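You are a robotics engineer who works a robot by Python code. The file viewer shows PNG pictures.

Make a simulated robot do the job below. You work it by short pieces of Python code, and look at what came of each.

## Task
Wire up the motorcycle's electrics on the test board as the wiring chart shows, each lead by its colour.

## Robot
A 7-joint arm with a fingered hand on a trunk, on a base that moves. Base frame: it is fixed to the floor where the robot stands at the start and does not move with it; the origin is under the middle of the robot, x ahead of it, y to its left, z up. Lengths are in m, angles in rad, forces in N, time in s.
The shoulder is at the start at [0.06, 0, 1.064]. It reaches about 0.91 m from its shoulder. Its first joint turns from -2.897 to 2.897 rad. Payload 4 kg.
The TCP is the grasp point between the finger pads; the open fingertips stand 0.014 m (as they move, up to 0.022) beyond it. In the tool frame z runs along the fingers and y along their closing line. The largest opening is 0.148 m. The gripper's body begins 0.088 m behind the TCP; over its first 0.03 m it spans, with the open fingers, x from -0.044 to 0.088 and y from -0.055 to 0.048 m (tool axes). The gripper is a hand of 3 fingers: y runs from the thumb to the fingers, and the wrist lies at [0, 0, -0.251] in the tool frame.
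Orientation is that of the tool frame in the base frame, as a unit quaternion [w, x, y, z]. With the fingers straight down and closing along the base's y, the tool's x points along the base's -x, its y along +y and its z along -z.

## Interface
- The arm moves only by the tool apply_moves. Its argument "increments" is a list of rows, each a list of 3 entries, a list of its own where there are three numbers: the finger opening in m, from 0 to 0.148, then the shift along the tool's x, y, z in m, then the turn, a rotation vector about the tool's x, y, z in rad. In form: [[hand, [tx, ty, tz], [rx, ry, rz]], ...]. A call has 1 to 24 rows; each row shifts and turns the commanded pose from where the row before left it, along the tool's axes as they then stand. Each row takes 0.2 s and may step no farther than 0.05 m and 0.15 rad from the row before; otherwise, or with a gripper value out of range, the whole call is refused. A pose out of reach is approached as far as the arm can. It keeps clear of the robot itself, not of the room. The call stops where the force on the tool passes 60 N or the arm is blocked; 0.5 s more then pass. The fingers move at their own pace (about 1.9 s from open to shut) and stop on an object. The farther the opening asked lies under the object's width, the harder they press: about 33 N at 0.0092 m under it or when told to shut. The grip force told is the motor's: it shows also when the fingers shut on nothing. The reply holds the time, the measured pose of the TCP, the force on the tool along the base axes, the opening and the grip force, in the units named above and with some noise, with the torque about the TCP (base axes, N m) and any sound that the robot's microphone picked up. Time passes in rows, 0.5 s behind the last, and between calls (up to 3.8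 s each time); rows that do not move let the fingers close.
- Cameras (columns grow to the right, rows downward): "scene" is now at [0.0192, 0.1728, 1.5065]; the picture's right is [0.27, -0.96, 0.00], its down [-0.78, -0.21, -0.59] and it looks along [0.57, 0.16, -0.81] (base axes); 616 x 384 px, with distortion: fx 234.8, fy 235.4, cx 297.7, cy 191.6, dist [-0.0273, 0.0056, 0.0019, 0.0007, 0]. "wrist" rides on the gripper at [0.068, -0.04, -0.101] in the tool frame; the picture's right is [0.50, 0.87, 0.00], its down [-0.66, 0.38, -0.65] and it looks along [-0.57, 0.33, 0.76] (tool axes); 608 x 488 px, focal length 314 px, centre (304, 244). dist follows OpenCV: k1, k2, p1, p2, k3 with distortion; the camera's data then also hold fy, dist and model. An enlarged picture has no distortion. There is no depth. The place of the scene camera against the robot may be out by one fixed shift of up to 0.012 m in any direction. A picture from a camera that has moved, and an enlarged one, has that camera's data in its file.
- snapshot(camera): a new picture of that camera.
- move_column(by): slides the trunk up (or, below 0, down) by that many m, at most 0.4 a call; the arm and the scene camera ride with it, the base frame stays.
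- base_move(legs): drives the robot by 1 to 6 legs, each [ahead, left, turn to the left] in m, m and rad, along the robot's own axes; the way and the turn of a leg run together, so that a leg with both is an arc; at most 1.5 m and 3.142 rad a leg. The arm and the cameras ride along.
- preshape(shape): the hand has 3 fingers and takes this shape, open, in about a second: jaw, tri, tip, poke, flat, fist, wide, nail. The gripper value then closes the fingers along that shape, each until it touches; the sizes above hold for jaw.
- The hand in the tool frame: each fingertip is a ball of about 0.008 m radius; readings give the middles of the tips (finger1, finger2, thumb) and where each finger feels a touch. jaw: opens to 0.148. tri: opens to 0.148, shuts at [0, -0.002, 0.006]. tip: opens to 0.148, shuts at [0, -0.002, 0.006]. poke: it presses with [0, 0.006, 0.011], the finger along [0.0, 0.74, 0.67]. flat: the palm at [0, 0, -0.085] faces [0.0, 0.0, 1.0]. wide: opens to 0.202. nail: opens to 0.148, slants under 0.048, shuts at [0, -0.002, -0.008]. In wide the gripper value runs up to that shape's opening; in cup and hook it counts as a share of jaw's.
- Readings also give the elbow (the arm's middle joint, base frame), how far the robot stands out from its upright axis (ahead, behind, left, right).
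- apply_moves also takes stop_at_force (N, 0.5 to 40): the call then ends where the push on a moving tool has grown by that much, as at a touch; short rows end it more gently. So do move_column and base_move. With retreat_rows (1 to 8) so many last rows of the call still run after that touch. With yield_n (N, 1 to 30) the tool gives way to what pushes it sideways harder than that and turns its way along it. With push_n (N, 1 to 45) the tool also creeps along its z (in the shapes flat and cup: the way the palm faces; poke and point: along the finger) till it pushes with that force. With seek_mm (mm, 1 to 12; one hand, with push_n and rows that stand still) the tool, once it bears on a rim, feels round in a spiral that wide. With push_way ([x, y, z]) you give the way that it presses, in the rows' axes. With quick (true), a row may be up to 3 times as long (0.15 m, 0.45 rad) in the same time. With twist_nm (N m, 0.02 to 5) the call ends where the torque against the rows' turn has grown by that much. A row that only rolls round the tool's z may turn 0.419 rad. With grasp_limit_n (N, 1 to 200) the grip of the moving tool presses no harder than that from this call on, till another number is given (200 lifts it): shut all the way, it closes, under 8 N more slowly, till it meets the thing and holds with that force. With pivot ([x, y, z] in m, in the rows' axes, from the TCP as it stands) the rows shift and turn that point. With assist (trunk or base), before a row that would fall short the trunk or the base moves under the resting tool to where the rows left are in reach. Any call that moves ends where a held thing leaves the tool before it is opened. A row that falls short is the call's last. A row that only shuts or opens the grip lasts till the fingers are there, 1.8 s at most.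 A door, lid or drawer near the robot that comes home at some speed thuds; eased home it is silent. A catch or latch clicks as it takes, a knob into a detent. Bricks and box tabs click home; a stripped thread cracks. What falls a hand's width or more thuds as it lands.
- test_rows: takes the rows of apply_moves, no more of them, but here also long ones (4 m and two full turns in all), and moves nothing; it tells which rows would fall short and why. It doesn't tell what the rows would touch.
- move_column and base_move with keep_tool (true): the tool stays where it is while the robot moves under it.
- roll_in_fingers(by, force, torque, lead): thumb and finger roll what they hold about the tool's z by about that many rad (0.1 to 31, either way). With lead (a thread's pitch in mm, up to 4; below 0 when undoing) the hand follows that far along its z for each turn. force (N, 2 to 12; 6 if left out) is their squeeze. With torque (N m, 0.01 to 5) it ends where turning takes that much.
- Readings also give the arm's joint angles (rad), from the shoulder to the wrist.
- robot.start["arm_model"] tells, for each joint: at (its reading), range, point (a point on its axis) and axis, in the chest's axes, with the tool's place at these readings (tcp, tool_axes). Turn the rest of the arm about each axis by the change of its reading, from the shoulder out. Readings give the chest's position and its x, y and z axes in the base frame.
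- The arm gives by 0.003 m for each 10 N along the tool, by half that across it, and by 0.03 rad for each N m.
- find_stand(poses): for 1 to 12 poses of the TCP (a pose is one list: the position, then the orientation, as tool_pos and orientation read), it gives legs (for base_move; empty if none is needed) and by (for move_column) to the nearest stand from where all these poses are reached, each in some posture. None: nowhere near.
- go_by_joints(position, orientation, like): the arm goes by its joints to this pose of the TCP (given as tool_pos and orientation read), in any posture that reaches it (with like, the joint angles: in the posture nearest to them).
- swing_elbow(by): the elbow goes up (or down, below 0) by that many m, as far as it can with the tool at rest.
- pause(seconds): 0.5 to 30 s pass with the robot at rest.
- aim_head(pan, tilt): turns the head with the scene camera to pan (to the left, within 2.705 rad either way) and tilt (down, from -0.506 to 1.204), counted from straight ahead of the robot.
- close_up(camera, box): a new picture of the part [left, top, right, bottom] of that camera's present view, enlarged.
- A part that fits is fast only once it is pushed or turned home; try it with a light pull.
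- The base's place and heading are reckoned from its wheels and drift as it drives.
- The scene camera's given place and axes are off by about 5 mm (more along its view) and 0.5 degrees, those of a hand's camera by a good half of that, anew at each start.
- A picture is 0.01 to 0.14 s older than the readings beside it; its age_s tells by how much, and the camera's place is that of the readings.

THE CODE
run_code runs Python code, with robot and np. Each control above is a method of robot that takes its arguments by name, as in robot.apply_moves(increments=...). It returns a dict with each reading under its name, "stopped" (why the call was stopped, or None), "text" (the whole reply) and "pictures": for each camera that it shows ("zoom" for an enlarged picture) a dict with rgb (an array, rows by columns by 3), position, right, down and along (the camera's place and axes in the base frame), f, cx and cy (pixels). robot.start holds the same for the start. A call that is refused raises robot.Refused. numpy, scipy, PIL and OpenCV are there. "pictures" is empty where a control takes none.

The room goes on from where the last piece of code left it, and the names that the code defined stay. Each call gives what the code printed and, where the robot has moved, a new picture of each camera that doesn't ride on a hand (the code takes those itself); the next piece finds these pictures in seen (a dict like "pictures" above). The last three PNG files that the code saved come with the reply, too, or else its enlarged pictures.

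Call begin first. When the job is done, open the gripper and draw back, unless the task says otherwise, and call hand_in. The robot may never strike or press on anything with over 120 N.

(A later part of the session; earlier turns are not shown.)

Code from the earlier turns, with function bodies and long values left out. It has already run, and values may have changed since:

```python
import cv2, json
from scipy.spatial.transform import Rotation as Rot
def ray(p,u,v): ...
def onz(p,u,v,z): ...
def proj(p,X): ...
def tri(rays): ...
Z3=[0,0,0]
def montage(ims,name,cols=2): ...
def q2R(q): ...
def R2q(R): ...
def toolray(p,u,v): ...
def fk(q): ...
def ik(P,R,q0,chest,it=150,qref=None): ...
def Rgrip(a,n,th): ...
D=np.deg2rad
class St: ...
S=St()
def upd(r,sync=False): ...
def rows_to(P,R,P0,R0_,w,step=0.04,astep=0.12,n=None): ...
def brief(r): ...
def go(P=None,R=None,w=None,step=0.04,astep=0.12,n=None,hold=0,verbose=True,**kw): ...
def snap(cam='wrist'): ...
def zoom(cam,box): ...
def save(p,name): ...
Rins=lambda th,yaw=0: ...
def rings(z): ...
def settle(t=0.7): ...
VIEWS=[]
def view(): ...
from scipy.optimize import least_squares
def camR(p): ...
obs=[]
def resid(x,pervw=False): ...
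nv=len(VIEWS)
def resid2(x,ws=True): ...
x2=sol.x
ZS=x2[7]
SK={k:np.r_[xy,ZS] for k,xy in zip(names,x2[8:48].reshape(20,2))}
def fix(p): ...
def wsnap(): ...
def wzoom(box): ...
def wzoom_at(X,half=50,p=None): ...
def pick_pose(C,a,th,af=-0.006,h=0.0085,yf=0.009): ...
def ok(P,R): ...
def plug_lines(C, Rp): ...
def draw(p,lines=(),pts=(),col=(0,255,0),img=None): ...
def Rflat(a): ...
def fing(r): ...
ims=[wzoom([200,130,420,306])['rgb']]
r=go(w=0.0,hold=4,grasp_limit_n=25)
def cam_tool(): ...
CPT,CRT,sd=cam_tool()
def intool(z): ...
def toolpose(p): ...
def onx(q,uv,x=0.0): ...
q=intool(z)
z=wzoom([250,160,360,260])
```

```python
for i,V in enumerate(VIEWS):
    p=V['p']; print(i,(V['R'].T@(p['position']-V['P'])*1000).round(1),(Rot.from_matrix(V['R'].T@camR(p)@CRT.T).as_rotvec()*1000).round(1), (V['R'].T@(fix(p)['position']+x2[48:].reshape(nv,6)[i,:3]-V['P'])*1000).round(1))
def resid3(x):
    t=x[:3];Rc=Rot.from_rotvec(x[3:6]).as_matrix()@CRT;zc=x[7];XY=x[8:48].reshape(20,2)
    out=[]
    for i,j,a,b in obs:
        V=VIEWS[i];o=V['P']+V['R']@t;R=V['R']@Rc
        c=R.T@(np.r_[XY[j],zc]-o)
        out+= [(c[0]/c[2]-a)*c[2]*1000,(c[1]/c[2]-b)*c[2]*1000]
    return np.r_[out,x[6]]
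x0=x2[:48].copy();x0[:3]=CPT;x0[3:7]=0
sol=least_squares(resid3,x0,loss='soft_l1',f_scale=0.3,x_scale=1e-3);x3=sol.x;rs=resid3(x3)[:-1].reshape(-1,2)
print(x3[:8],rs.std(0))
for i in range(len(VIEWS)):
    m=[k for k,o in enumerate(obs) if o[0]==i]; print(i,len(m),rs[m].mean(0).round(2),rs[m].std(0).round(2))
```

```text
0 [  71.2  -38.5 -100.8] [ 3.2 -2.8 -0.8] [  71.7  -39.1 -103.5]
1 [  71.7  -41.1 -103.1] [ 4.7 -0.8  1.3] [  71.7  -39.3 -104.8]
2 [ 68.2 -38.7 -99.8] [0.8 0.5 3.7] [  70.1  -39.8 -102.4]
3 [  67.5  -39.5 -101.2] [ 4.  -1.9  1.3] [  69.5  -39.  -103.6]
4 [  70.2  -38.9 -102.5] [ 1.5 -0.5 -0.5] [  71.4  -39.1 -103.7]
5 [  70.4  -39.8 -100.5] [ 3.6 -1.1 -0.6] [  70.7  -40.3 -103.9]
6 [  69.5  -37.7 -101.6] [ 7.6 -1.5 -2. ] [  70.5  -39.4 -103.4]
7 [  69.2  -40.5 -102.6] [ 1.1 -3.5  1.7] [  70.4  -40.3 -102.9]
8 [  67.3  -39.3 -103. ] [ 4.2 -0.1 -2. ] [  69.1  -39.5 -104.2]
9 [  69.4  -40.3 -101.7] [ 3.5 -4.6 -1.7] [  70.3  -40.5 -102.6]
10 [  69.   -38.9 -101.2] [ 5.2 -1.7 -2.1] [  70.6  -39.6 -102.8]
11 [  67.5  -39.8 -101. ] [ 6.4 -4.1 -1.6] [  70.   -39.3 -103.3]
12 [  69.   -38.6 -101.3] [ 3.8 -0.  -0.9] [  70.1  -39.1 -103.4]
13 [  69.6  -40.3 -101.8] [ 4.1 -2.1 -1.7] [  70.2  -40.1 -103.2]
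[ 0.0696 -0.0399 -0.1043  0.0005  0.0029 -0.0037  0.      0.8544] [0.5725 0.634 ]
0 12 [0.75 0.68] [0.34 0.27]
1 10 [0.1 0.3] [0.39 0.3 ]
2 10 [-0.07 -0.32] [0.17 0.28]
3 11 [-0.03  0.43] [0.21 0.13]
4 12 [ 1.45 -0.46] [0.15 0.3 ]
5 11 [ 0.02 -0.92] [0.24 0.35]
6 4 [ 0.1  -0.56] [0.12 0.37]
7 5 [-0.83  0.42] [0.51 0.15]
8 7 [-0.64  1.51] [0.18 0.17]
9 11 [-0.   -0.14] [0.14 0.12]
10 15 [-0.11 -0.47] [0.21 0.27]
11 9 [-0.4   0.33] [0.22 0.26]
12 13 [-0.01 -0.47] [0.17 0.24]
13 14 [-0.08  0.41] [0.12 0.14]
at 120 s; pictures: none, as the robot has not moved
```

```python
CPT=np.array([0.0702,-0.0397,-0.1036])
def ins_R(th,yaw): return Rins(th,yaw)
TIP=np.array([0,-0.0134,0.0308]); TH=51.6
R=Rins(TH,60); Ptip=np.array([0.56,0.16,0.87])
go(S.P+[0,0.03,0.04])
P=Ptip-R@TIP
if ok(P,R):
    r=go(P,R,astep=0.08); print(fing(r),r['joint angles'],r['elbow'])
    robot.aim_head(pan=0.0,tilt=1.0)
    s=snap('scene'); u,v=proj(s,Ptip+[0,0.1,0]); z=zoom('scene',[u-90,v-70,u+90,v+42])
    p=wsnap(); montage([z['rgb'],p['rgb']],'m.png')
```

```text
P[0.5604, 0.1055, 0.9083] F[0.3, 0.3, -0.3] M[-0.02, 0.01, 0.03] w0.0173 ff24.7  err [ 1.4  1.1 -0.8] [ 0.002  0.002 -0.001]
P[0.5565, 0.1527, 0.9022] F[-0.6, 0.0, -0.2] M[0.02, -0.01, -0.01] w0.0168 ff25.4  err [ 0.8  0.2 -0.3] [ 0.005 -0.     0.004]
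w0.0168 ff25.4 tips[[0.0118, 0.0023, 0.0012], [-0.0102, 0.0037, 0.0019], [0.0007, -0.0049, 0.0002]] touch[[0.0057, 0.0017, 0.0024], [-0.0068, 0.0036, 0.0038], [-0.0002, -0.0003, 0.003]] [0.333, 0.225, -0.222, 2.541, 1.155, 0.81, -2.597] [0.3538, 0.1057, 1.3863]
at 127 s; pictures: scene, m.png
```

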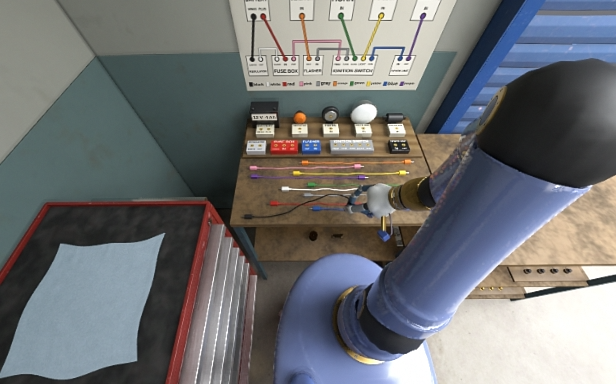

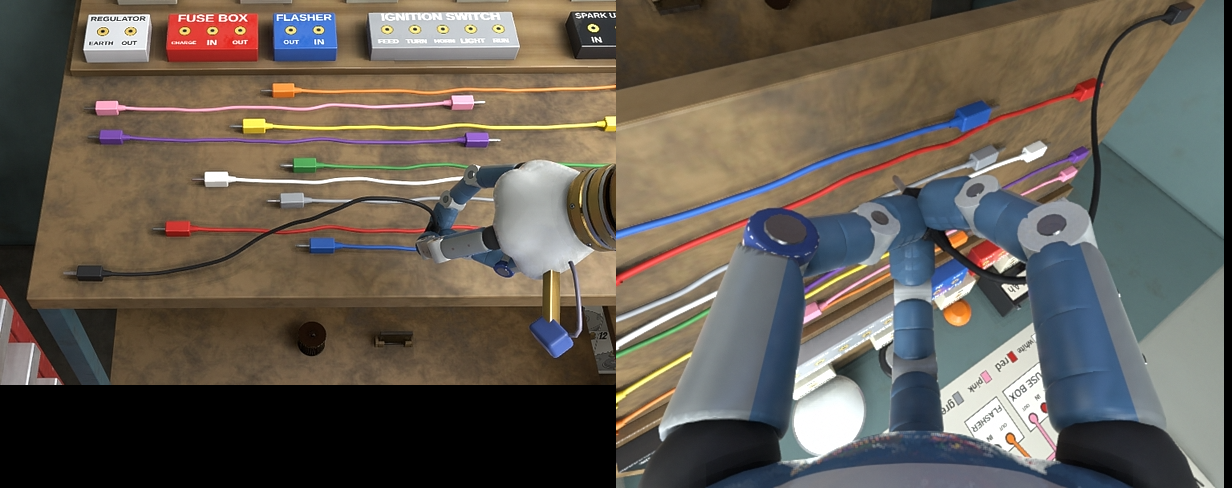

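```python
Pb,Rb=pick_pose(np.array([0.556,0.072,0.827]),[0,-1,0],50)
go(Pb+[0,0.03,0.06],Rb,astep=0.08)
go(Pb+[0,0,0.012],Rb)
r=go(Pb+[0,0,-0.008],Rb,step=0.002,stop_at_force=1.5); print(fing(r))
upd(r,True)
r=go(w=0.026,hold=3); print(fing(r))
r=go(S.P+[0,0,0.05],step=0.015); print(fing(r))
go(S.P+[0.05,0,0.05],w=0.10); settle()
save(wsnap(),'w.png')
```

```text
P[0.5561, 0.1065, 0.8993] F[0.5, 0.0, 0.2] M[0.01, -0.03, 0.02] w0.0170 ff24.9  err [ 0.1 -0.3 -1. ] [ 0.005 -0.003 -0.001]
P[0.5561, 0.0791, 0.8505] F[-0.4, 0.5, -0.4] M[0.01, 0.02, -0.01] w0.0170 ff24.8  err [ 0.1  2.3 -1.8] [ 0.004 -0.002 -0.004]
P[0.556, 0.0778, 0.8357] F[0.2, 0.3, 2.2] M[-0.04, 0.06, 0.0] w0.0154 ff24.4 stopped in row 10: the force on the tool changed by as much as was asked; the commanded pose now lies on the row's line, as far along as the tool got err [0.  1.  3.4] [ 0.004 -0.003 -0.001]
w0.0154 ff24.4 tips[[0.0105, 0.0011, 0.0029], [-0.0099, 0.0007, 0.002], [-0.0006, -0.0047, 0.0]] touch[[0.0058, 0.0003, 0.0036], [-0.0062, 0.0013, 0.0013], [0.0008, -0.0009, 0.0048]]
P[0.555, 0.0768, 0.8378] F[-0.48, -0.65, 4.1] M[-0.04, -0.02, -0.01] w0.0253 ff0.0  err [-1.  -1.   2.1] [-0.003 -0.002 -0.004]
w0.0253 ff0.0 tips[[0.0161, 0.0075, 0.0047], [-0.0159, 0.007, 0.0049], [-0.0006, -0.0185, 0.0052]] touch[[0.019, 0.0138, 0.0103], [-0.0196, 0.0144, 0.0096], None]
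P[0.5552, 0.0781, 0.8843] F[0.5, 0.2, -0.2] M[0.02, -0.03, -0.01] w0.0264 ff0.1  err [-0.8  0.3 -1.4] [ 0.002  0.006 -0.001]
w0.0264 ff0.1 tips[[0.018, 0.0105, 0.0059], [-0.0185, 0.0096, 0.0058], [-0.0006, -0.0208, 0.0055]] touchNone
P[0.6043, 0.0779, 0.934] F[-0.1, -0.4, 0.2] M[0.0, -0.01, -0.02] w0.0920 ff0.0  err [-1.7  0.1 -1.7] [ 0.004  0.012 -0.003]
at 140 s; pictures: scene, w.png
```

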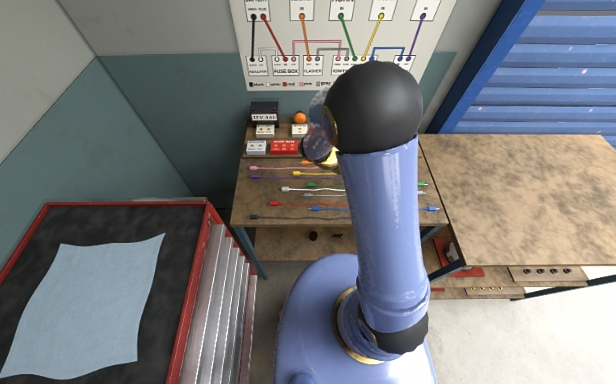

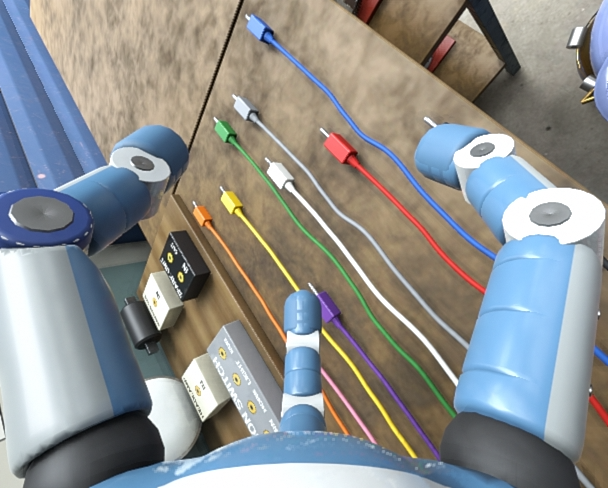

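```python
def ortho(p,zz,x0,x1,y0,y1,res=0.0006,grid=0.05):
    # image up = +x, image left = +y
    xs=np.arange(x1,x0,-res);ys=np.arange(y1,y0,-res)
    X=np.stack([np.repeat(xs[:,None],len(ys),1),np.repeat(ys[None],len(xs),0),np.full((len(xs),len(ys)),zz)],-1)-p['position']
    d=X@p['along'];d=np.where(d>0.01,d,np.nan)
    u=(X@p['right'])/d*p['f']+p['cx'];v=(X@p['down'])/d*p.get('fy',p['f'])+p['cy']
    im=cv2.remap(p['rgb'],np.nan_to_num(u,nan=-9).astype(np.float32),np.nan_to_num(v,nan=-9).astype(np.float32),cv2.INTER_LINEAR)
    if grid:
        for gx in np.arange(np.ceil(x0/grid)*grid,x1,grid):
            for gy in np.arange(np.ceil(y0/grid)*grid,y1,grid):
                cv2.drawMarker(im,(int(round((y1-gy)/res)),int(round((x1-gx)/res))),(0,255,255),cv2.MARKER_CROSS,5,1)
            cv2.putText(im,'%.2f'%gx,(0,int((x1-gx)/res)+4),0,0.4,(255,255,255),1)
        for gy in np.arange(np.ceil(y0/grid)*grid,y1,grid): cv2.putText(im,'%.2f'%gy,(int((y1-gy)/res)-15,10),0,0.4,(255,255,255),1)
    return im
a_=ortho(fix(VIEWS[12]['p']),ZS,0.74,1.06,0.14,0.55,0.0007); b_=ortho(fix(VIEWS[11]['p']),ZS,0.74,1.06,-0.16,0.25,0.0007)
montage([a_,b_],'o.png')
montage([VIEWS[i]['p']['rgb'] for i in (3,4,9,10)],'m.png')
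```

```text
at 140 s; pictures: o.png, m.png
```

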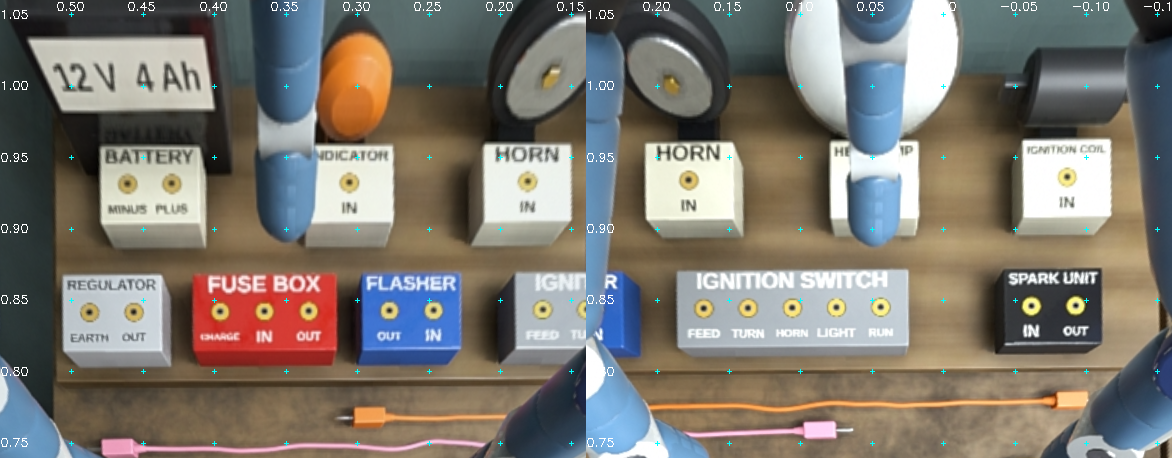

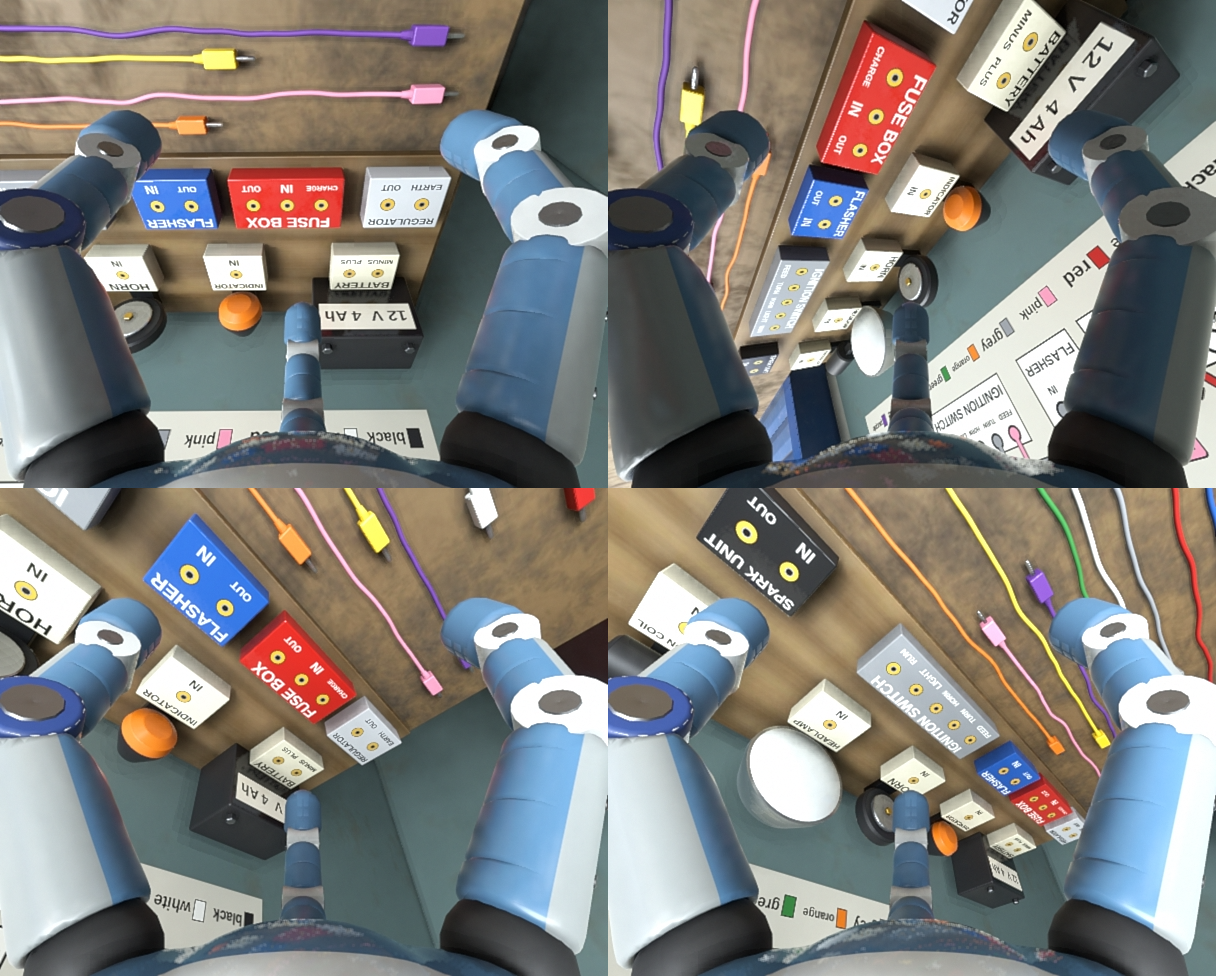

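```python
v3,v4,v9,v10=[fix(VIEWS[i]['p']) for i in (3,4,9,10)]
print('bat bolt',tri([ray(v3,328,349),ray(v9,228,819-488),ray(v10,990-608,895-488)]))
print('bat label top right',tri([ray(v3,417,330),ray(v4,1134-608,47)]))
print('bat top front right',tri([ray(v3,322,336),ray(v9,226,806-488)]))
print('ind nose',tri([ray(v3,238,308),ray(v4,959-608,207),ray(v9,152,731-488)]))
print('horn bolt',tri([ray(v3,128,314),ray(v4,911-608,280),ray(v10,880-608,815-488)]))
print('lamp centre',tri([ray(v4,869-608,342),ray(v10,795-608,773-488)]))
print('orange L',tri([ray(v3,191,125),ray(v9,294,545-488),ray(v10,1055-608,745-488)]))
print('board edge',tri([ray(v3,450,158),ray(v9,405,718-488)]))
for nm,uv in [('pinkL',(427,94)),('purpleL',(429,35)),('yellowL',(219,58)),('orangeL',(191,125))]: print(nm,onz(v3,*uv,0.828))
print('edge',onz(v3,300,155,0.821),onz(v3,300,160,0.833))
```

```text
bat bolt (array([0.974 , 0.4023, 0.9242]), [np.float64(0.0035009084304429565), np.float64(0.002064882205078947), np.float64(0.0046539148760089705)])
bat label top right (array([0.9495, 0.49  , 0.9156]), [np.float64(0.0010922447170379154), np.float64(0.0010922447170377617)])
bat top front right (array([0.9759, 0.3983, 0.906 ]), [np.float64(0.0019085166929122916), np.float64(0.0019085166929119193)])
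ind nose (array([0.9764, 0.3044, 0.8668]), [np.float64(0.0019836812667813424), np.float64(0.001401887540512344), np.float64(0.0015554802166541691)])
horn bolt (array([0.9846, 0.1772, 0.8747]), [np.float64(0.005474907545311394), np.float64(0.0017452496965610087), np.float64(0.006193421142634596)])
lamp centre (array([0.975 , 0.0481, 0.8948]), [np.float64(3.4947589623425376e-06), np.float64(3.4947589621581385e-06)])
orange L (array([0.7799, 0.2847, 0.8278]), [np.float64(0.0009036080108607667), np.float64(0.0010628254892490804), np.float64(0.00042821789911358615)])
board edge (array([0.8039, 0.507 , 0.8283]), [np.float64(0.00528985190986249), np.float64(0.005289851909862546)])
pinkL [0.7552 0.4762 0.828 ]
purpleL [0.7161 0.4676 0.828 ]
yellowL [0.7302 0.3163 0.828 ]
orangeL [0.7793 0.2841 0.828 ]
edge [0.8095 0.3753 0.821 ] [0.8086 0.3754 0.833 ]
at 140 s; pictures: none, as the robot has not moved
```

```python
def sync(t=0.5):
    r=settle(t); p=wsnap(); Pc,Rc=toolpose(p)
    S.P=0.7*S.mP+0.3*Pc; S.R=Rot.from_matrix([S.mR,Rc]).mean([0.6,0.4]).as_matrix()
    return cur(p)
def cur(p):
    q=dict(p); q['position']=S.P+S.R@CPT; q['right'],q['down'],q['along']=(S.R@CRT).T; return q
def czoom(X,half=60):
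    q=dict(f=313.6,cx=304.,cy=244.); u,v=proj(cur(q),X); hw=half;hh=half*488/608
    u=np.clip(u,hw,608-hw);v=np.clip(v,hh,488-hh)
    return cur(zoom('wrist',[u-hw,v-hh,u+hw,v+hh]))
def szoom(X,hw=60):
    s=snap('scene');u,v=proj(s,X);hh=hw*384/616
    u=np.clip(u,hw,616-hw);v=np.clip(v,hh,384-hh)
    return zoom('scene',[u-hw,v-hh,u+hw,v+hh])
def setw(w,**kw):
    S.w=w; return upd(robot.apply_moves(increments=[[float(w),Z3,Z3]],**kw))
def hand_balls(held=True):
    B=[]
    for ang,nm in((30,'f1'),(150,'f2'),(-90,'th')):
        e=np.array([np.cos(D(ang)),np.sin(D(ang)),0]);zz=np.array([0,0,1.])
        if held:
            ch=[(0.012,0.003,0.008),(0.024,-0.014,0.009),(0.047,-0.039,0.011),(0.039,-0.083,0.012)] if nm!='th' else [(0.005,0.0,0.008),(0.022,-0.015,0.009),(0.047,-0.039,0.011),(0.039,-0.083,0.012)]
        else: ch=[(0.020,0.006,0.008),(0.031,-0.013,0.009),(0.050,-0.039,0.011),(0.039,-0.083,0.012)]
        for i in range(3):
            for t in np.linspace(0,1,6):
                r_,z_,rad=np.array(ch[i])*(1-t)+np.array(ch[i+1])*t; B.append((nm+str(i),e*r_+zz*z_,rad))
    for z_ in(-0.125,-0.16,-0.2,-0.25): B.append(('body',np.array([0,0,z_]),0.047))
    B.append(('cam',np.array([0.072,-0.042,-0.112]),0.025))
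    return B
def blk(y0,y1,row):
    xc=np.interp((y0+y1)/2,[-0.09,0.48],[0.8457,0.842])+(0.09 if row else 0); return (np.array([xc-0.026,y0,0.82]),np.array([xc+0.026,y1,ZS]))
BOX={'reg':blk(.44,.506,0),'fuse':blk(.316,.415,0),'fl':blk(.227,.297,0),'ign':blk(.026,.188,0),'sp':blk(-.111,-.04,0),
'batb':blk(.41,.48,1),'indb':blk(.275,.336,1),'hornb':blk(.15,.21,1),'headb':blk(.018,.082,1),'coilb':blk(-.117,-.052,1),
'board':(np.array([0.809,-0.17,0.8]),np.array([1.03,0.51,0.833])),'battery':(np.array([0.957,0.385,0.8]),np.array([1.03,0.505,0.92])),
'lamp':(np.array([0.968,0.005,0.8]),np.array([1.03,0.095,0.935])),'hornx':(np.array([0.975,0.145,0.8]),np.array([1.03,0.215,0.915])),
'indx':(np.array([0.972,0.283,0.8]),np.array([1.03,0.328,0.89])),'coilx':(np.array([0.972,-0.125,0.8]),np.array([1.03,-0.04,0.885])),'wall':(np.array([1.05,-1,0]),np.array([1.2,1,2])),
'cart':(np.array([-0.2,0.535,0]),np.array([0.53,1.0,0.97]))}
PLUGGED={}
def clear(P,R,held=True,n=3):
    res={}
    bx=dict(BOX)
    for k in PLUGGED: bx['plug_'+k]=(SK[k]+[-0.0065,-0.0065,0],SK[k]+[0.0065,0.0065,0.026])
    for nm,c,rad in hand_balls(held):
        X=P+R@c
        for k,(lo,hi) in bx.items():
            d=np.linalg.norm(np.maximum(0,np.maximum(lo-X,X-hi)))-rad
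            if k not in res or d<res[k][0]: res[k]=(d,nm)
    return [(k,v[1],round(float(v[0])*1000,1)) for k,v in sorted(res.items(),key=lambda kv:kv[1][0])[:n]]
def adir(deg): return np.array([np.cos(D(deg)),np.sin(D(deg)),0])
C=np.array([0.7795,0.284,0.827])
for az in (90,75,70,65,60):
    print(az,clear(*pick_pose(C,adir(az),45),held=False))
P,R=pick_pose(C,adir(70),45)
go([0.68,0.15,1.0],Rins(70,0),w=0.07)
if ok(P+[0,0,0.06],R):
    go(P+[0,0,0.12],R); go(P+[0,0,0.05],R); p=sync(); z=czoom(C,70); print(S.r['joint angles'])
    montage([p['rgb'],z['rgb']],'m.png')
```

```text
90 [('fl', 'f11', -11.0), ('board', 'f10', -3.1), ('ign', 'f12', 23.2)]
75 [('fl', 'f11', -2.0), ('board', 'f11', 1.6), ('ign', 'f12', 22.4)]
70 [('fl', 'f11', 3.6), ('board', 'f11', 4.1), ('ign', 'f12', 24.4)]
65 [('board', 'f11', 7.0), ('fl', 'f11', 9.3), ('ign', 'f12', 26.9)]
60 [('board', 'f10', 9.6), ('fl', 'f11', 14.8), ('fuse', 'th0', 27.7)]
P[0.6793, 0.1491, 1.0002] F[-0.3, 0.5, 0.2] M[-0.01, 0.0, 0.01] w0.0694 ff0.0  err [-0.7 -0.9  0.2] [ 0.005  0.009 -0.002]
P[0.7792, 0.2798, 0.9573] F[0.7, 0.0, -0.6] M[0.03, 0.01, 0.02] w0.0694 ff0.1  err [ 1.  -0.6 -2.8] [ 0.     0.012 -0.001]
P[0.7777, 0.2795, 0.8863] F[-0.3, 0.0, 0.2] M[0.01, 0.01, -0.02] w0.0694 ff0.0  err [-0.5 -0.9 -3.8] [0.001 0.013 0.002]
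[-0.077, 0.702, -0.208, 1.801, 1.286, 0.93, 0.883]
at 149 s; pictures: scene, m.png
```

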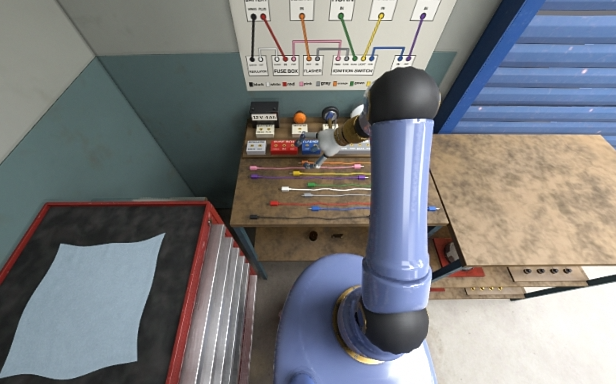

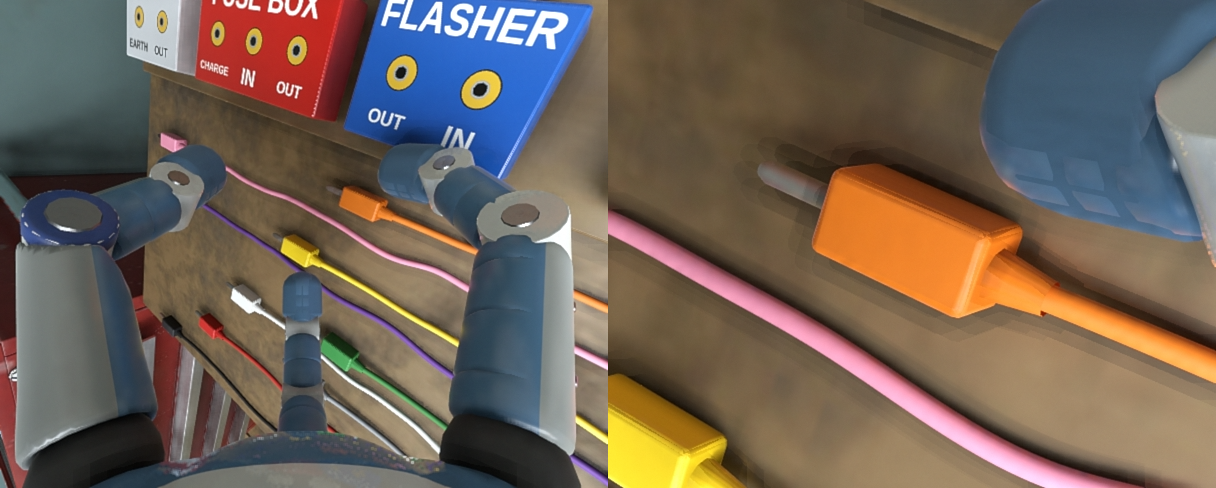

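```python
def hand_balls(held=True,w=0.024):
    B=[];r0=w/2+0.008
    for ang,nm in((30,'f1'),(150,'f2'),(-90,'th')):
        e=np.array([np.cos(D(ang)),np.sin(D(ang)),0]);zz=np.array([0,0,1.])
        if held is True:
            ch=[(0.012,0.003,0.008),(0.024,-0.014,0.009),(0.047,-0.039,0.011),(0.039,-0.083,0.012)] if nm!='th' else [(0.005,0.0,0.008),(0.022,-0.015,0.009),(0.047,-0.039,0.011),(0.039,-0.083,0.012)]
        else:
            if held is not False: r0=held/2+0.008
            dr=r0-0.02
            ch=[(r0,0.006,0.008),(0.031+0.75*dr,-0.013,0.009),(0.050+0.3*dr,-0.039,0.011),(0.039,-0.083,0.012)]
        for i in range(3):
            for t in np.linspace(0,1,6):
                r_,z_,rad=np.array(ch[i])*(1-t)+np.array(ch[i+1])*t; B.append((nm+str(i),e*r_+zz*z_,rad))
    for z_ in(-0.125,-0.16,-0.2,-0.25): B.append(('body',np.array([0,0,z_]),0.047))
    B.append(('cam',np.array([0.072,-0.042,-0.112]),0.025))
    return B
print('now',clear(S.P,S.R,0.07))
def plug_from(z,tip,boot,zc=0.827):
    T=onz(z,*tip,zc);B=onz(z,*boot,zc);d=T-B;L=np.linalg.norm(d);a=d/L
    C=(T+B)/2-0.003*a
    print('plug',C,'az %.1f len %.4f'%(np.degrees(np.arctan2(a[1],a[0])),L)); return C,a
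C,a=plug_from(z,(151,170),(441,300))
print('pink',onz(z,800-608,320,0.8226),onz(z,900-608,385,0.8226),onz(z,1000-608,450,0.8226))
print(onz(p,402,73,ZS),SK['flout'],onz(p,480,89,ZS),SK['flin'])
G=lambda: wzoom([200,130,420,306])
def descend(P,R,w=0.024,f=2.5):
    setw(w); go(P+[0,0,0.012],R,step=0.02,hold=2,verbose=False)
    r=go(P+[0,0,-0.004],R,step=0.002,stop_at_force=f,verbose=False)
    sync(); print('down',S.P,'vs',P,brief(S.r),fing(S.r))
P,R=pick_pose(C-0.006*a+0.006*adir(70),adir(70),45)
descend(P,R,0.026); z=cur(G())
save(draw(z,plug_lines(C,Rflat(a))),'m.png')
```

```text
now [('fl', 'f10', 7.4), ('board', 'f10', 25.7), ('ign', 'f11', 40.0)]
plug [0.7803 0.2838 0.827 ] az 91.3 len 0.0455
pink [0.7608 0.2982 0.8226] [0.7593 0.2802 0.8226] [0.7579 0.2637 0.8226]
[0.8437 0.2752 0.8539] [0.8433 0.2774 0.8539] [0.8441 0.2449 0.8539] [0.8436 0.2465 0.8539]
P[0.7814, 0.2801, 0.8466] F[0.0, 0.6, 2.4] M[-0.04, -0.09, 0.02] w0.0264 ff0.1 stopped in row 6: the force on the tool changed by as much as was asked; the commanded pose now lies on the row's line, as far along as the tool got err [ 0.3  0.3 10.5] [ 0.    -0.009  0.002]
down [0.7813 0.2806 0.847 ] vs [0.7811 0.2798 0.8401] P[0.7815, 0.2805, 0.8468] F[0.39, 0.64, 2.6] M[-0.08, -0.05, 0.01] w0.0272 ff0.0  w0.0272 ff0.0 tips[[0.0185, 0.0098, 0.0067], [-0.0178, 0.0091, 0.0046], [0.0006, -0.0213, 0.0056]] touch[[0.0331, 0.0239, -0.0026], None, None]
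at 154 s; pictures: scene, m.png
```

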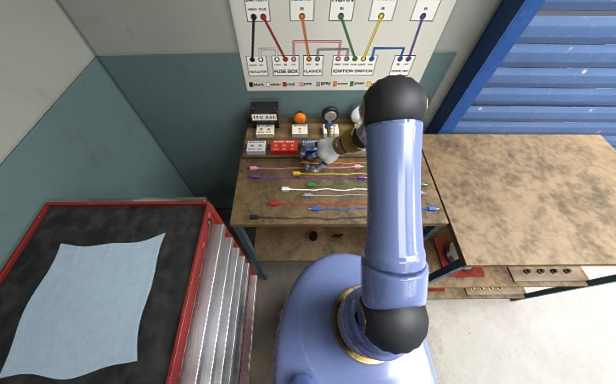

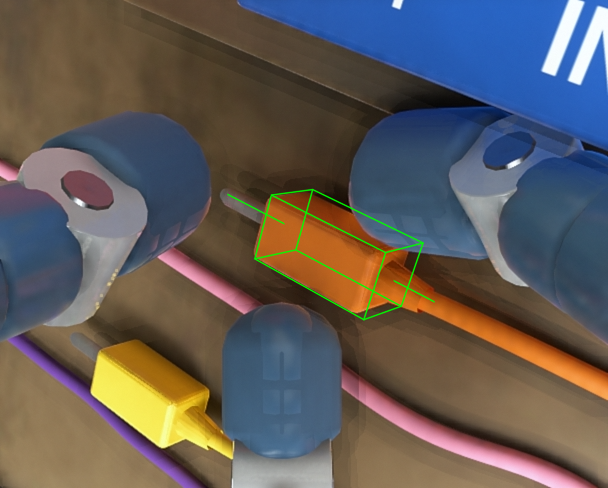

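```python
go(S.P+[0,0,0.012],hold=2); p=sync(); q=intool(p)
def onplane(q,uv,nrm,off):
    o,d=ray(q,*uv); X=o+d*(off-o@nrm)/(d@nrm); return X
e1=np.array([0.866,0.5,0]);t1=np.array([0.5,-0.866,0])
for nm,uv in [('f1 k2',(381,186)),('f1 k1',(453,224))]:
    X=onplane(q,uv,t1,0.009); print(nm,X@e1,X[2])
for nm,uv in [('th k2',(234,200)),('th k1',(139,221))]:
    X=onplane(q,uv,np.array([1.,0,0]),0.009); print(nm,-X[1],X[2])
z=cur(wzoom([300,100,540,292]))
montage([p['rgb'],z['rgb']],'m.png')
```

```text
P[0.7817, 0.2805, 0.8581] F[-0.17, -0.26, 0.15] M[0.01, -0.02, 0.02] w0.0272 ff0.0  err [ 0.4 -0.1 -0.9] [-0.     0.002 -0.   ]
f1 k2 0.03652020664049474 -0.010573404411446025
f1 k1 0.04973095360923729 -0.040555453884821444
th k2 0.030972264756635476 -0.014702505392748907
th k1 0.05177647225764528 -0.04031206815294383
at 155 s; pictures: scene, m.png
```

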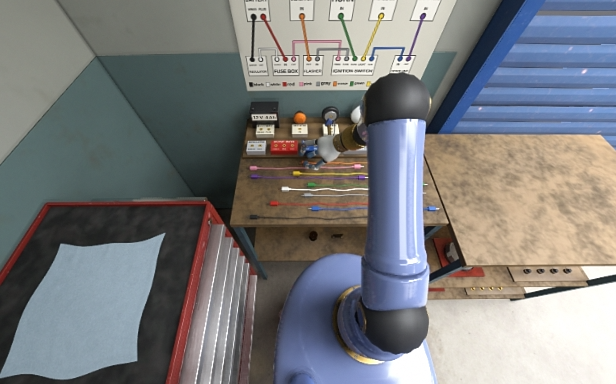

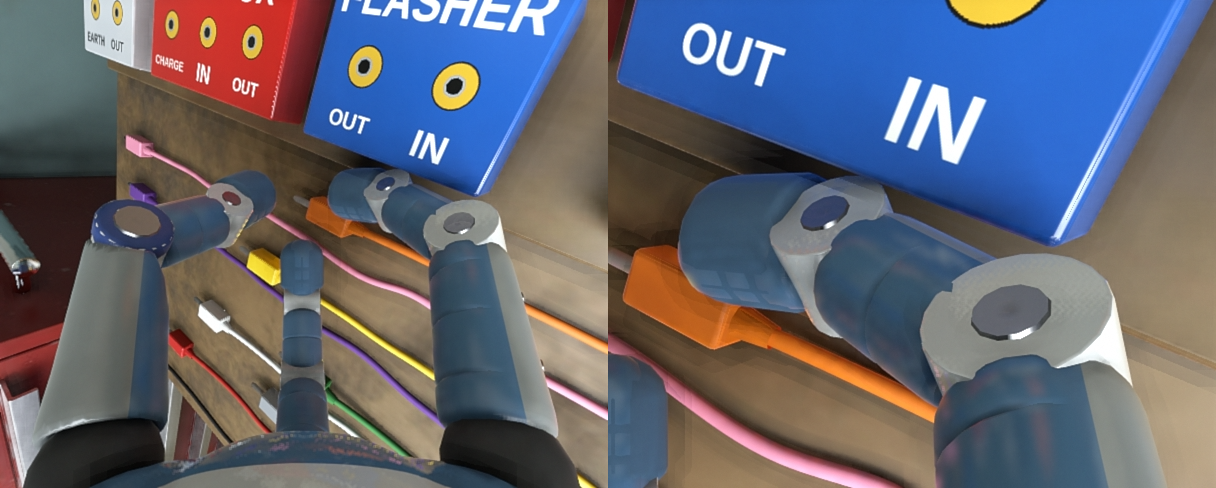

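```python
def hand_balls(held=True,w=0.024):
    B=[];r0=w/2+0.008
    for ang,nm in((30,'f1'),(150,'f2'),(-90,'th')):
        e=np.array([np.cos(D(ang)),np.sin(D(ang)),0]);zz=np.array([0,0,1.])
        if held is True:
            ch=[(0.012,0.003,0.008),(0.029,-0.012,0.009),(0.047,-0.040,0.011),(0.039,-0.083,0.012)] if nm!='th' else [(0.005,0.0,0.008),(0.022,-0.016,0.009),(0.049,-0.040,0.011),(0.039,-0.083,0.012)]
        else:
            if held is not False: r0=held/2+0.008
            dr=r0-0.02
            ch=[(r0,0.006,0.008),((0.0365 if nm!='th' else 0.031)+0.75*dr,-0.0106 if nm!='th' else -0.0147,0.009),(0.051+0.3*dr,-0.040,0.011),(0.039,-0.083,0.012)]
        for i in range(3):
            for t in np.linspace(0,1,6):
                r_,z_,rad=np.array(ch[i])*(1-t)+np.array(ch[i+1])*t; B.append((nm+str(i),e*r_+zz*z_,rad))
    for z_ in(-0.125,-0.16,-0.2,-0.25): B.append(('body',np.array([0,0,z_]),0.047))
    B.append(('cam',np.array([0.072,-0.042,-0.112]),0.025))
    return B
BOX['board'][0][0]=0.8065
C,a=plug_from(cur(wzoom([200,130,420,306])) if False else z,(0,0),(1,1)) if False else (C,a)
C=np.array([0.7803,0.2855,0.827])
def rolled(C,az,roll,th=40,af=-0.002):
    aa=adir(az);P,R=pick_pose(C,aa,th,af=af)
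    F=P+R@np.array([0,0.009,0.006]);Q=Rot.from_rotvec(-aa*D(roll)).as_matrix()
    R2=Q@R; F2=F+[0,0,0.0155*np.sin(D(roll))]
    return F2-R2@np.array([0,0.009,0.006]),R2
for az in (85,80,75):
    P,R=rolled(C,az,12); print(az,clear(P,R,0.021),P+R@[0.016,0.009,0.006],P+R@[-0.016,0.009,0.006],P+R@[0,-0.0185,0.006])
```

```text
85 [('fl', 'f11', -2.7), ('board', 'f10', 1.0), ('fuse', 'f10', 32.0)] [0.7957 0.2821 0.836 ] [0.7645 0.2849 0.8294] [0.7783 0.3048 0.85  ]
80 [('fl', 'f11', 0.2), ('board', 'f10', 1.7), ('fuse', 'th0', 30.4)] [0.7954 0.2808 0.836 ] [0.7645 0.2862 0.8294] [0.78   0.3049 0.85  ]
75 [('board', 'f10', 2.5), ('fl', 'f11', 3.6), ('fuse', 'th0', 28.8)] [0.7949 0.2795 0.836 ] [0.7647 0.2876 0.8294] [0.7817 0.3049 0.85  ]
at 155 s; pictures: none, as the robot has not moved
```

```python
P,R=rolled(C,75,12)
setw(0.021)
go(P+[0,0,0.02],R,step=0.01,astep=0.08,hold=2,stop_at_force=3); sync()
r=go(P+[0,0,-0.003],R,step=0.002,stop_at_force=2); sync(); print(S.P,P,fing(S.r))
i1=G()['rgb']
if S.P[2]<P[2]+0.003:
    r=go(S.P+[-0.017,0,0.0005],step=0.002,stop_at_force=4); sync(); print(S.P,fing(S.r))
montage([i1,G()['rgb']],'m.png')
```

```text
P[0.7788, 0.2865, 0.8647] F[-0.13, 0.29, -0.22] M[0.02, 0.0, -0.01] w0.0200 ff0.1  err [ 0.3 -0.6  1.8] [-0.003 -0.002 -0.002]
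P[0.7785, 0.2864, 0.843] F[0.4, 0.1, 2.2] M[-0.01, 0.02, 0.03] w0.0200 ff0.1 stopped in row 13: the force on the tool changed by as much as was asked; the commanded pose now lies on the row's line, as far along as the tool got err [ 0.  -0.7  3.1] [-0.003  0.001 -0.003]
[0.7783 0.2861 0.8425] [0.7785 0.2871 0.8429] w0.0200 ff0.2 tips[[0.0162, 0.0095, 0.0066], [-0.0149, 0.0084, 0.0063], [0.0003, -0.0173, 0.0054]] touchNone
P[0.7612, 0.286, 0.8424] F[1.1, -0.4, 3.7] M[-0.02, 0.0, 0.01] w0.0197 ff0.1  err [-0.1 -0.1 -0.6] [-0.    -0.003  0.   ]
[0.7613 0.286  0.8425] w0.0197 ff0.1 tips[[0.0162, 0.0095, 0.0066], [-0.0167, 0.0086, 0.0059], [0.0003, -0.0173, 0.0054]] touch[None, [-0.0188, 0.0159, 0.0112], None]
at 164 s; pictures: scene, m.png
```

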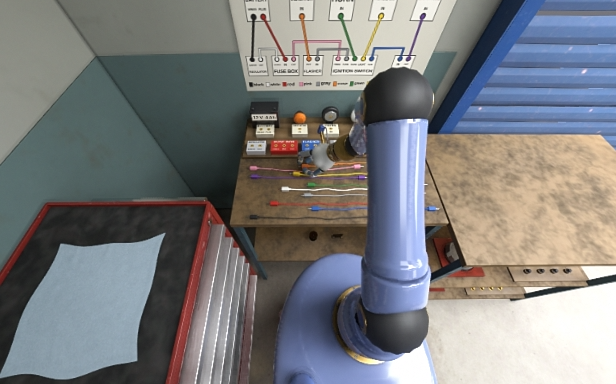

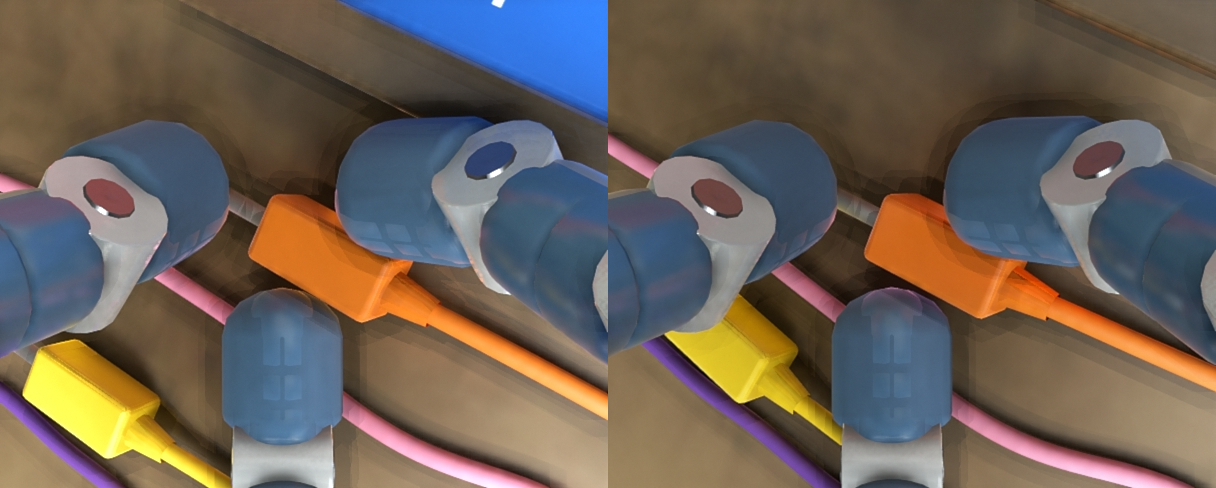

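```python
go(S.P+[0,0,0.02],step=0.005,verbose=False)
C=np.array([0.765,0.2855,0.827])
P,R=pick_pose(C,adir(82),45)
go(P+[0.0,0,0.035],R,w=0.05,hold=3,verbose=False); print(clear(S.P,S.R,0.05)); p=sync(); z=czoom(C,70); save(z,'m.png')
```

```text
[('fl', 'f10', 11.7), ('board', 'f10', 22.1), ('ign', 'f11', 40.7)]
at 167 s; pictures: scene, m.png
```

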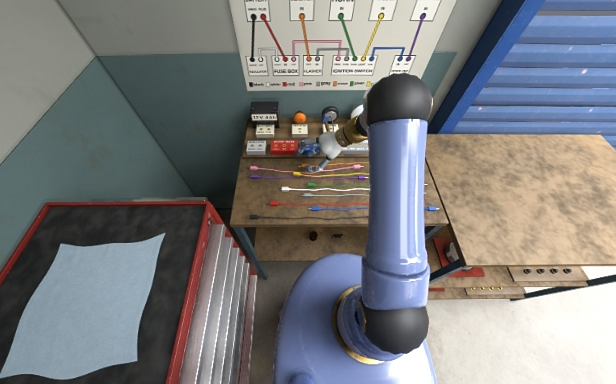

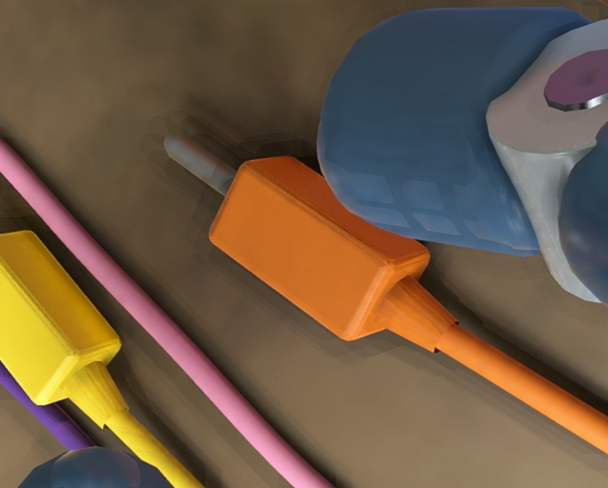

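```python
C,a=plug_from(z,(165,141),(447,338))
print('pink',onz(z,200,393,0.8226),onz(z,290,470,0.8226))
az=np.degrees(np.arctan2(a[1],a[0]))
for d in (0,-4,-8): print(d,clear(*pick_pose(C,adir(az+d),45),0.022))
```

```text
plug [0.7659 0.2839 0.827 ] az 93.9 len 0.0456
pink [0.7365 0.2891 0.8226] [0.737  0.2724 0.8226]
0 [('fl', 'f11', -6.7), ('board', 'f11', -2.2), ('ign', 'f12', 26.7)]
-4 [('fl', 'f11', -3.3), ('board', 'f11', -0.7), ('ign', 'f12', 26.1)]
-8 [('fl', 'f11', 0.3), ('board', 'f11', 1.0), ('ign', 'f12', 26.3)]
at 167 s; pictures: none, as the robot has not moved
```

```python
P,R=pick_pose(C-0.006*a+0.006*adir(83),adir(83),45); print(clear(P,R,0.022))
descend(P,R,0.022); i1=G()['rgb']
r=go(w=0.0,hold=3,grasp_limit_n=8); print(fing(r)); z=cur(G())
montage([i1,z['rgb']],'m.png')
```

```text
[('board', 'f11', 1.5), ('fl', 'f11', 1.9), ('ign', 'f12', 26.5)]
P[0.7657, 0.2791, 0.8398] F[-0.5, 0.6, 1.6] M[0.0, 0.01, -0.02] w0.0218 ff0.1 stopped in row 8: the force on the tool changed by as much as was asked; the commanded pose now lies on the row's line, as far along as the tool got err [-0.9 -1.   3.7] [ 0.005  0.003 -0.002]
down [0.7654 0.2791 0.8394] vs [0.7666 0.2801 0.8401] P[0.7657, 0.2791, 0.8398] F[0.67, 0.29, 1.69] M[-0.01, -0.04, -0.01] w0.0223 ff0.1  w0.0223 ff0.1 tips[[0.0165, 0.0086, 0.006], [-0.0167, 0.009, 0.0058], [-0.0005, -0.0194, 0.0056]] touch[[0.0131, 0.0128, 0.0144], [-0.0132, 0.0113, 0.0148], None]
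P[0.7661, 0.281, 0.8392] F[0.19, 0.09, 0.89] M[-0.01, -0.03, 0.04] w0.0058 ff7.8  err [ 0.7  1.9 -0.2] [ 0.001  0.001 -0.001]
w0.0058 ff7.8 tips[[0.0125, 0.0054, 0.0045], [-0.0124, 0.0046, 0.0049], [-0.0001, -0.0049, 0.0043]] touch[[0.0061, 0.0069, 0.0052], [-0.0062, 0.0053, 0.0052], [0.0, 0.0008, 0.0084]]
at 175 s; pictures: scene, m.png
```

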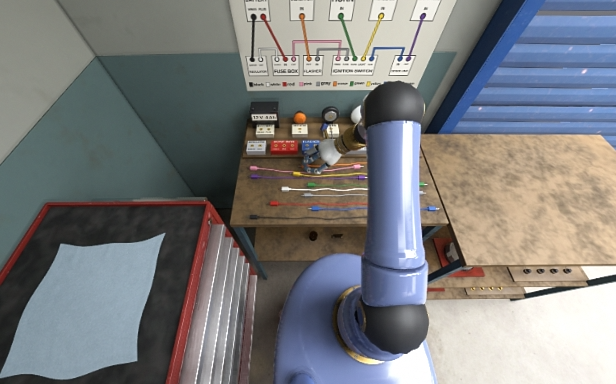

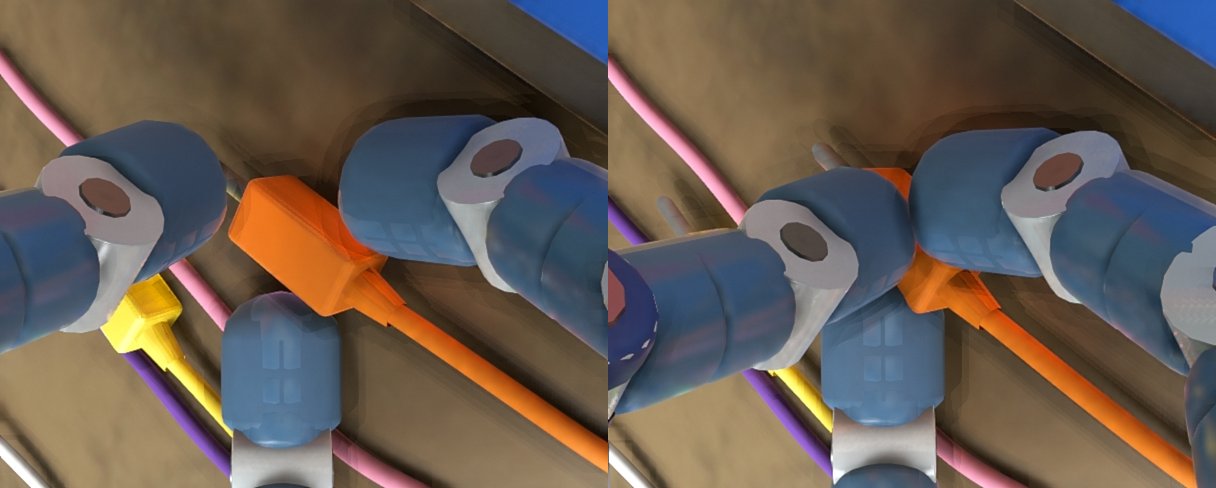

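```python
r=go(S.P+[-0.005,0,0.035],step=0.008,hold=2); print(fing(r))
HB=[245,150,375,254]
def H(): return intool(zoom('wrist',HB))
h1=H()
r=go(w=0.0,hold=4,grasp_limit_n=20); print(fing(r))
h2=H(); sync()
s=szoom(S.P,45)
montage([h1['rgb'],h2['rgb'],s['rgb']],'m.png')
```

```text
P[0.7594, 0.28, 0.8742] F[0.04, -0.03, 0.0] M[-0.03, -0.01, 0.0] w0.0053 ff8.2  err [-1.   0.9 -0.2] [ 0.001  0.001 -0.001]
w0.0053 ff8.2 tips[[0.0115, 0.0067, 0.0052], [-0.0124, 0.0046, 0.0049], [-0.0002, -0.0047, 0.005]] touch[[0.0057, 0.0059, 0.0052], [-0.0059, 0.0054, 0.007], [0.0003, 0.0004, 0.0083]]
P[0.7594, 0.28, 0.8742] F[-0.07, 0.17, -0.22] M[0.0, 0.01, -0.01] w0.0052 ff20.7  err [-1.   0.9 -0.2] [ 0.001  0.001 -0.001]
w0.0052 ff20.7 tips[[0.0114, 0.0051, 0.005], [-0.0115, 0.005, 0.0051], [-0.0004, -0.0014, 0.0028]] touch[[0.0064, 0.0059, 0.0043], [-0.0061, 0.005, 0.0053], [-0.0002, 0.002, 0.0056]]
at 178 s; pictures: scene, m.png
```

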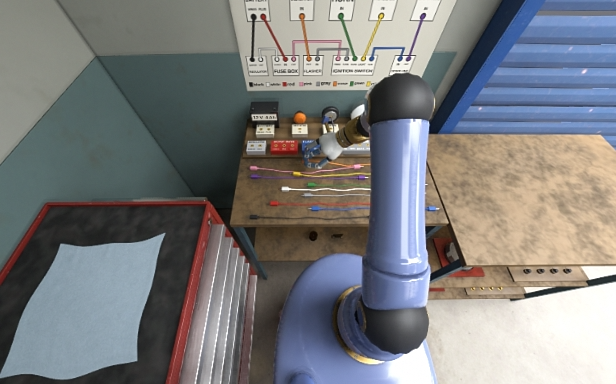

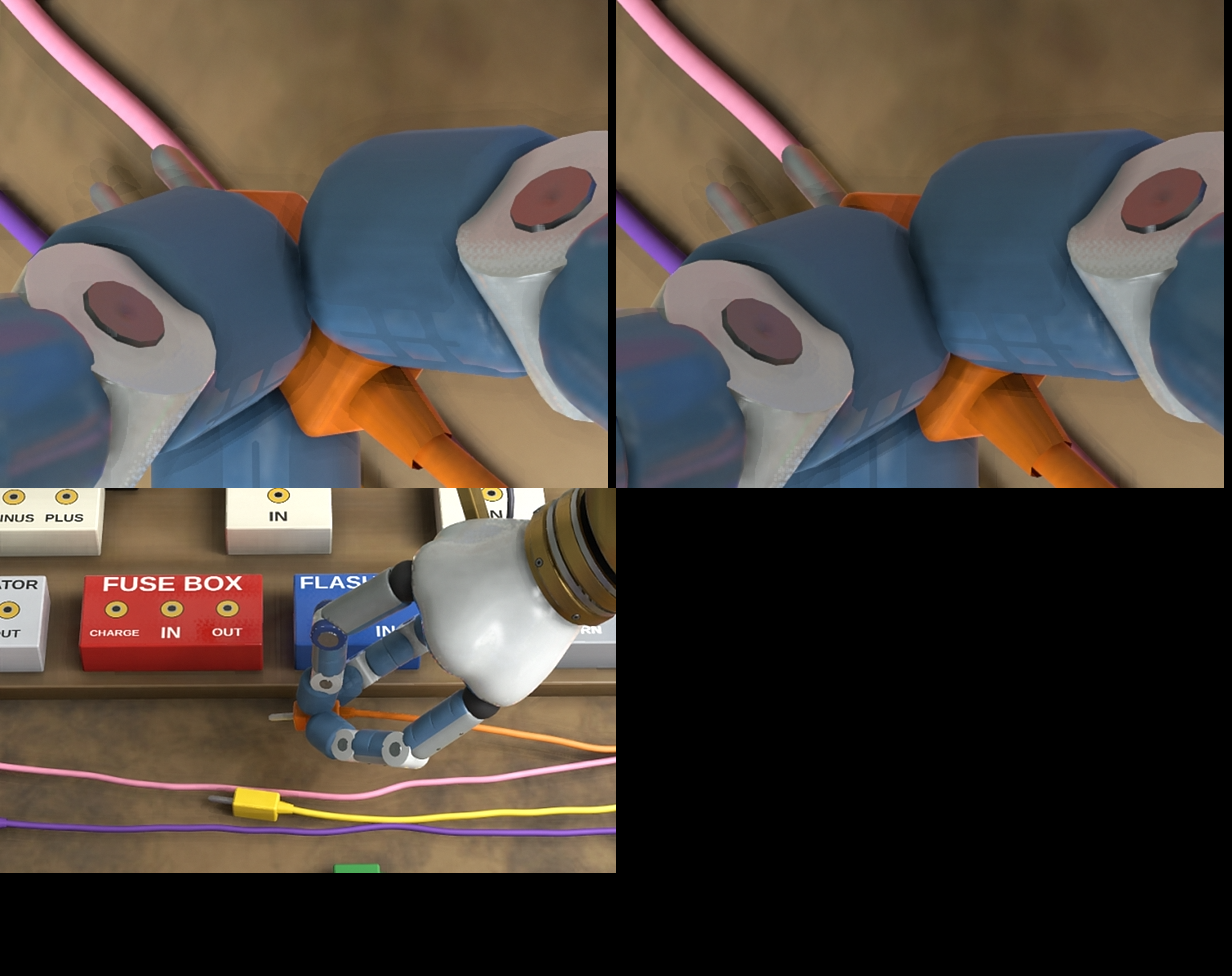

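```python
def inhand(h,tip,boot,x0=0.0,sx=0.004):
    o,dt=ray(h,*tip);_,db=ray(h,*boot)
    F=np.array([0,0.005,0.005])
    def f(s):
        T=o+dt*s[0];B=o+db*s[1];d=T-B;L=np.linalg.norm(d);a=d/L
        M=B+a*((F-B)@a)
        return [(L-0.0456)/0.0003,(M[0]-x0)/0.0004,a[0]/(sx/0.046)]
    s=least_squares(f,[0.15,0.14]).x
    T=o+dt*s[0];B=o+db*s[1];d=T-B;L=np.linalg.norm(d);a=d/L
    print('tip',T,'axis',a,'len %.4f theta %.1f skew %.1f'%(L,np.degrees(np.arctan2(a[2],-a[1])),np.degrees(np.arcsin(a[0]))),'finger behind front %.4f'%((T-F)@a-0.014))
    return T,a
T,A=inhand(h2,(170,149),(438,460))
inhand(h2,(170,149),(438,460),sx=1)
inhand(h1,(155,149),(434,453),sx=1)
print(proj(s,S.P+S.R@T),proj(s,S.P+S.R@(T-0.0456*A)),'seen',(268,229),(353,224))
print('pink refs',proj(s,SK['fout']),(228,608-488),proj(s,SK['charge']),(116,609-488), proj(s,SK['ind']),(278,495-488))
```

```text
tip [-0.0018 -0.0103  0.0321] axis [-0.0595 -0.6161  0.7854] len 0.0456 theta 51.9 skew -3.4 finger behind front 0.0168
tip [-0.0018 -0.0103  0.0321] axis [-0.0599 -0.6155  0.7859] len 0.0456 theta 51.9 skew -3.4 finger behind front 0.0168
tip [-0.0024 -0.0117  0.0318] axis [-0.0778 -0.6349  0.7687] len 0.0456 theta 50.4 skew -4.5 finger behind front 0.0174
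[252.3257 212.6152] [338.9818 210.6276] seen (268, 229) (353, 224)
pink refs [211.2932 105.5166] (228, 120) [ 99.5579 105.5131] (116, 121) [263.6985  -7.0499] (278, 7)
at 178 s; pictures: none, as the robot has not moved
```

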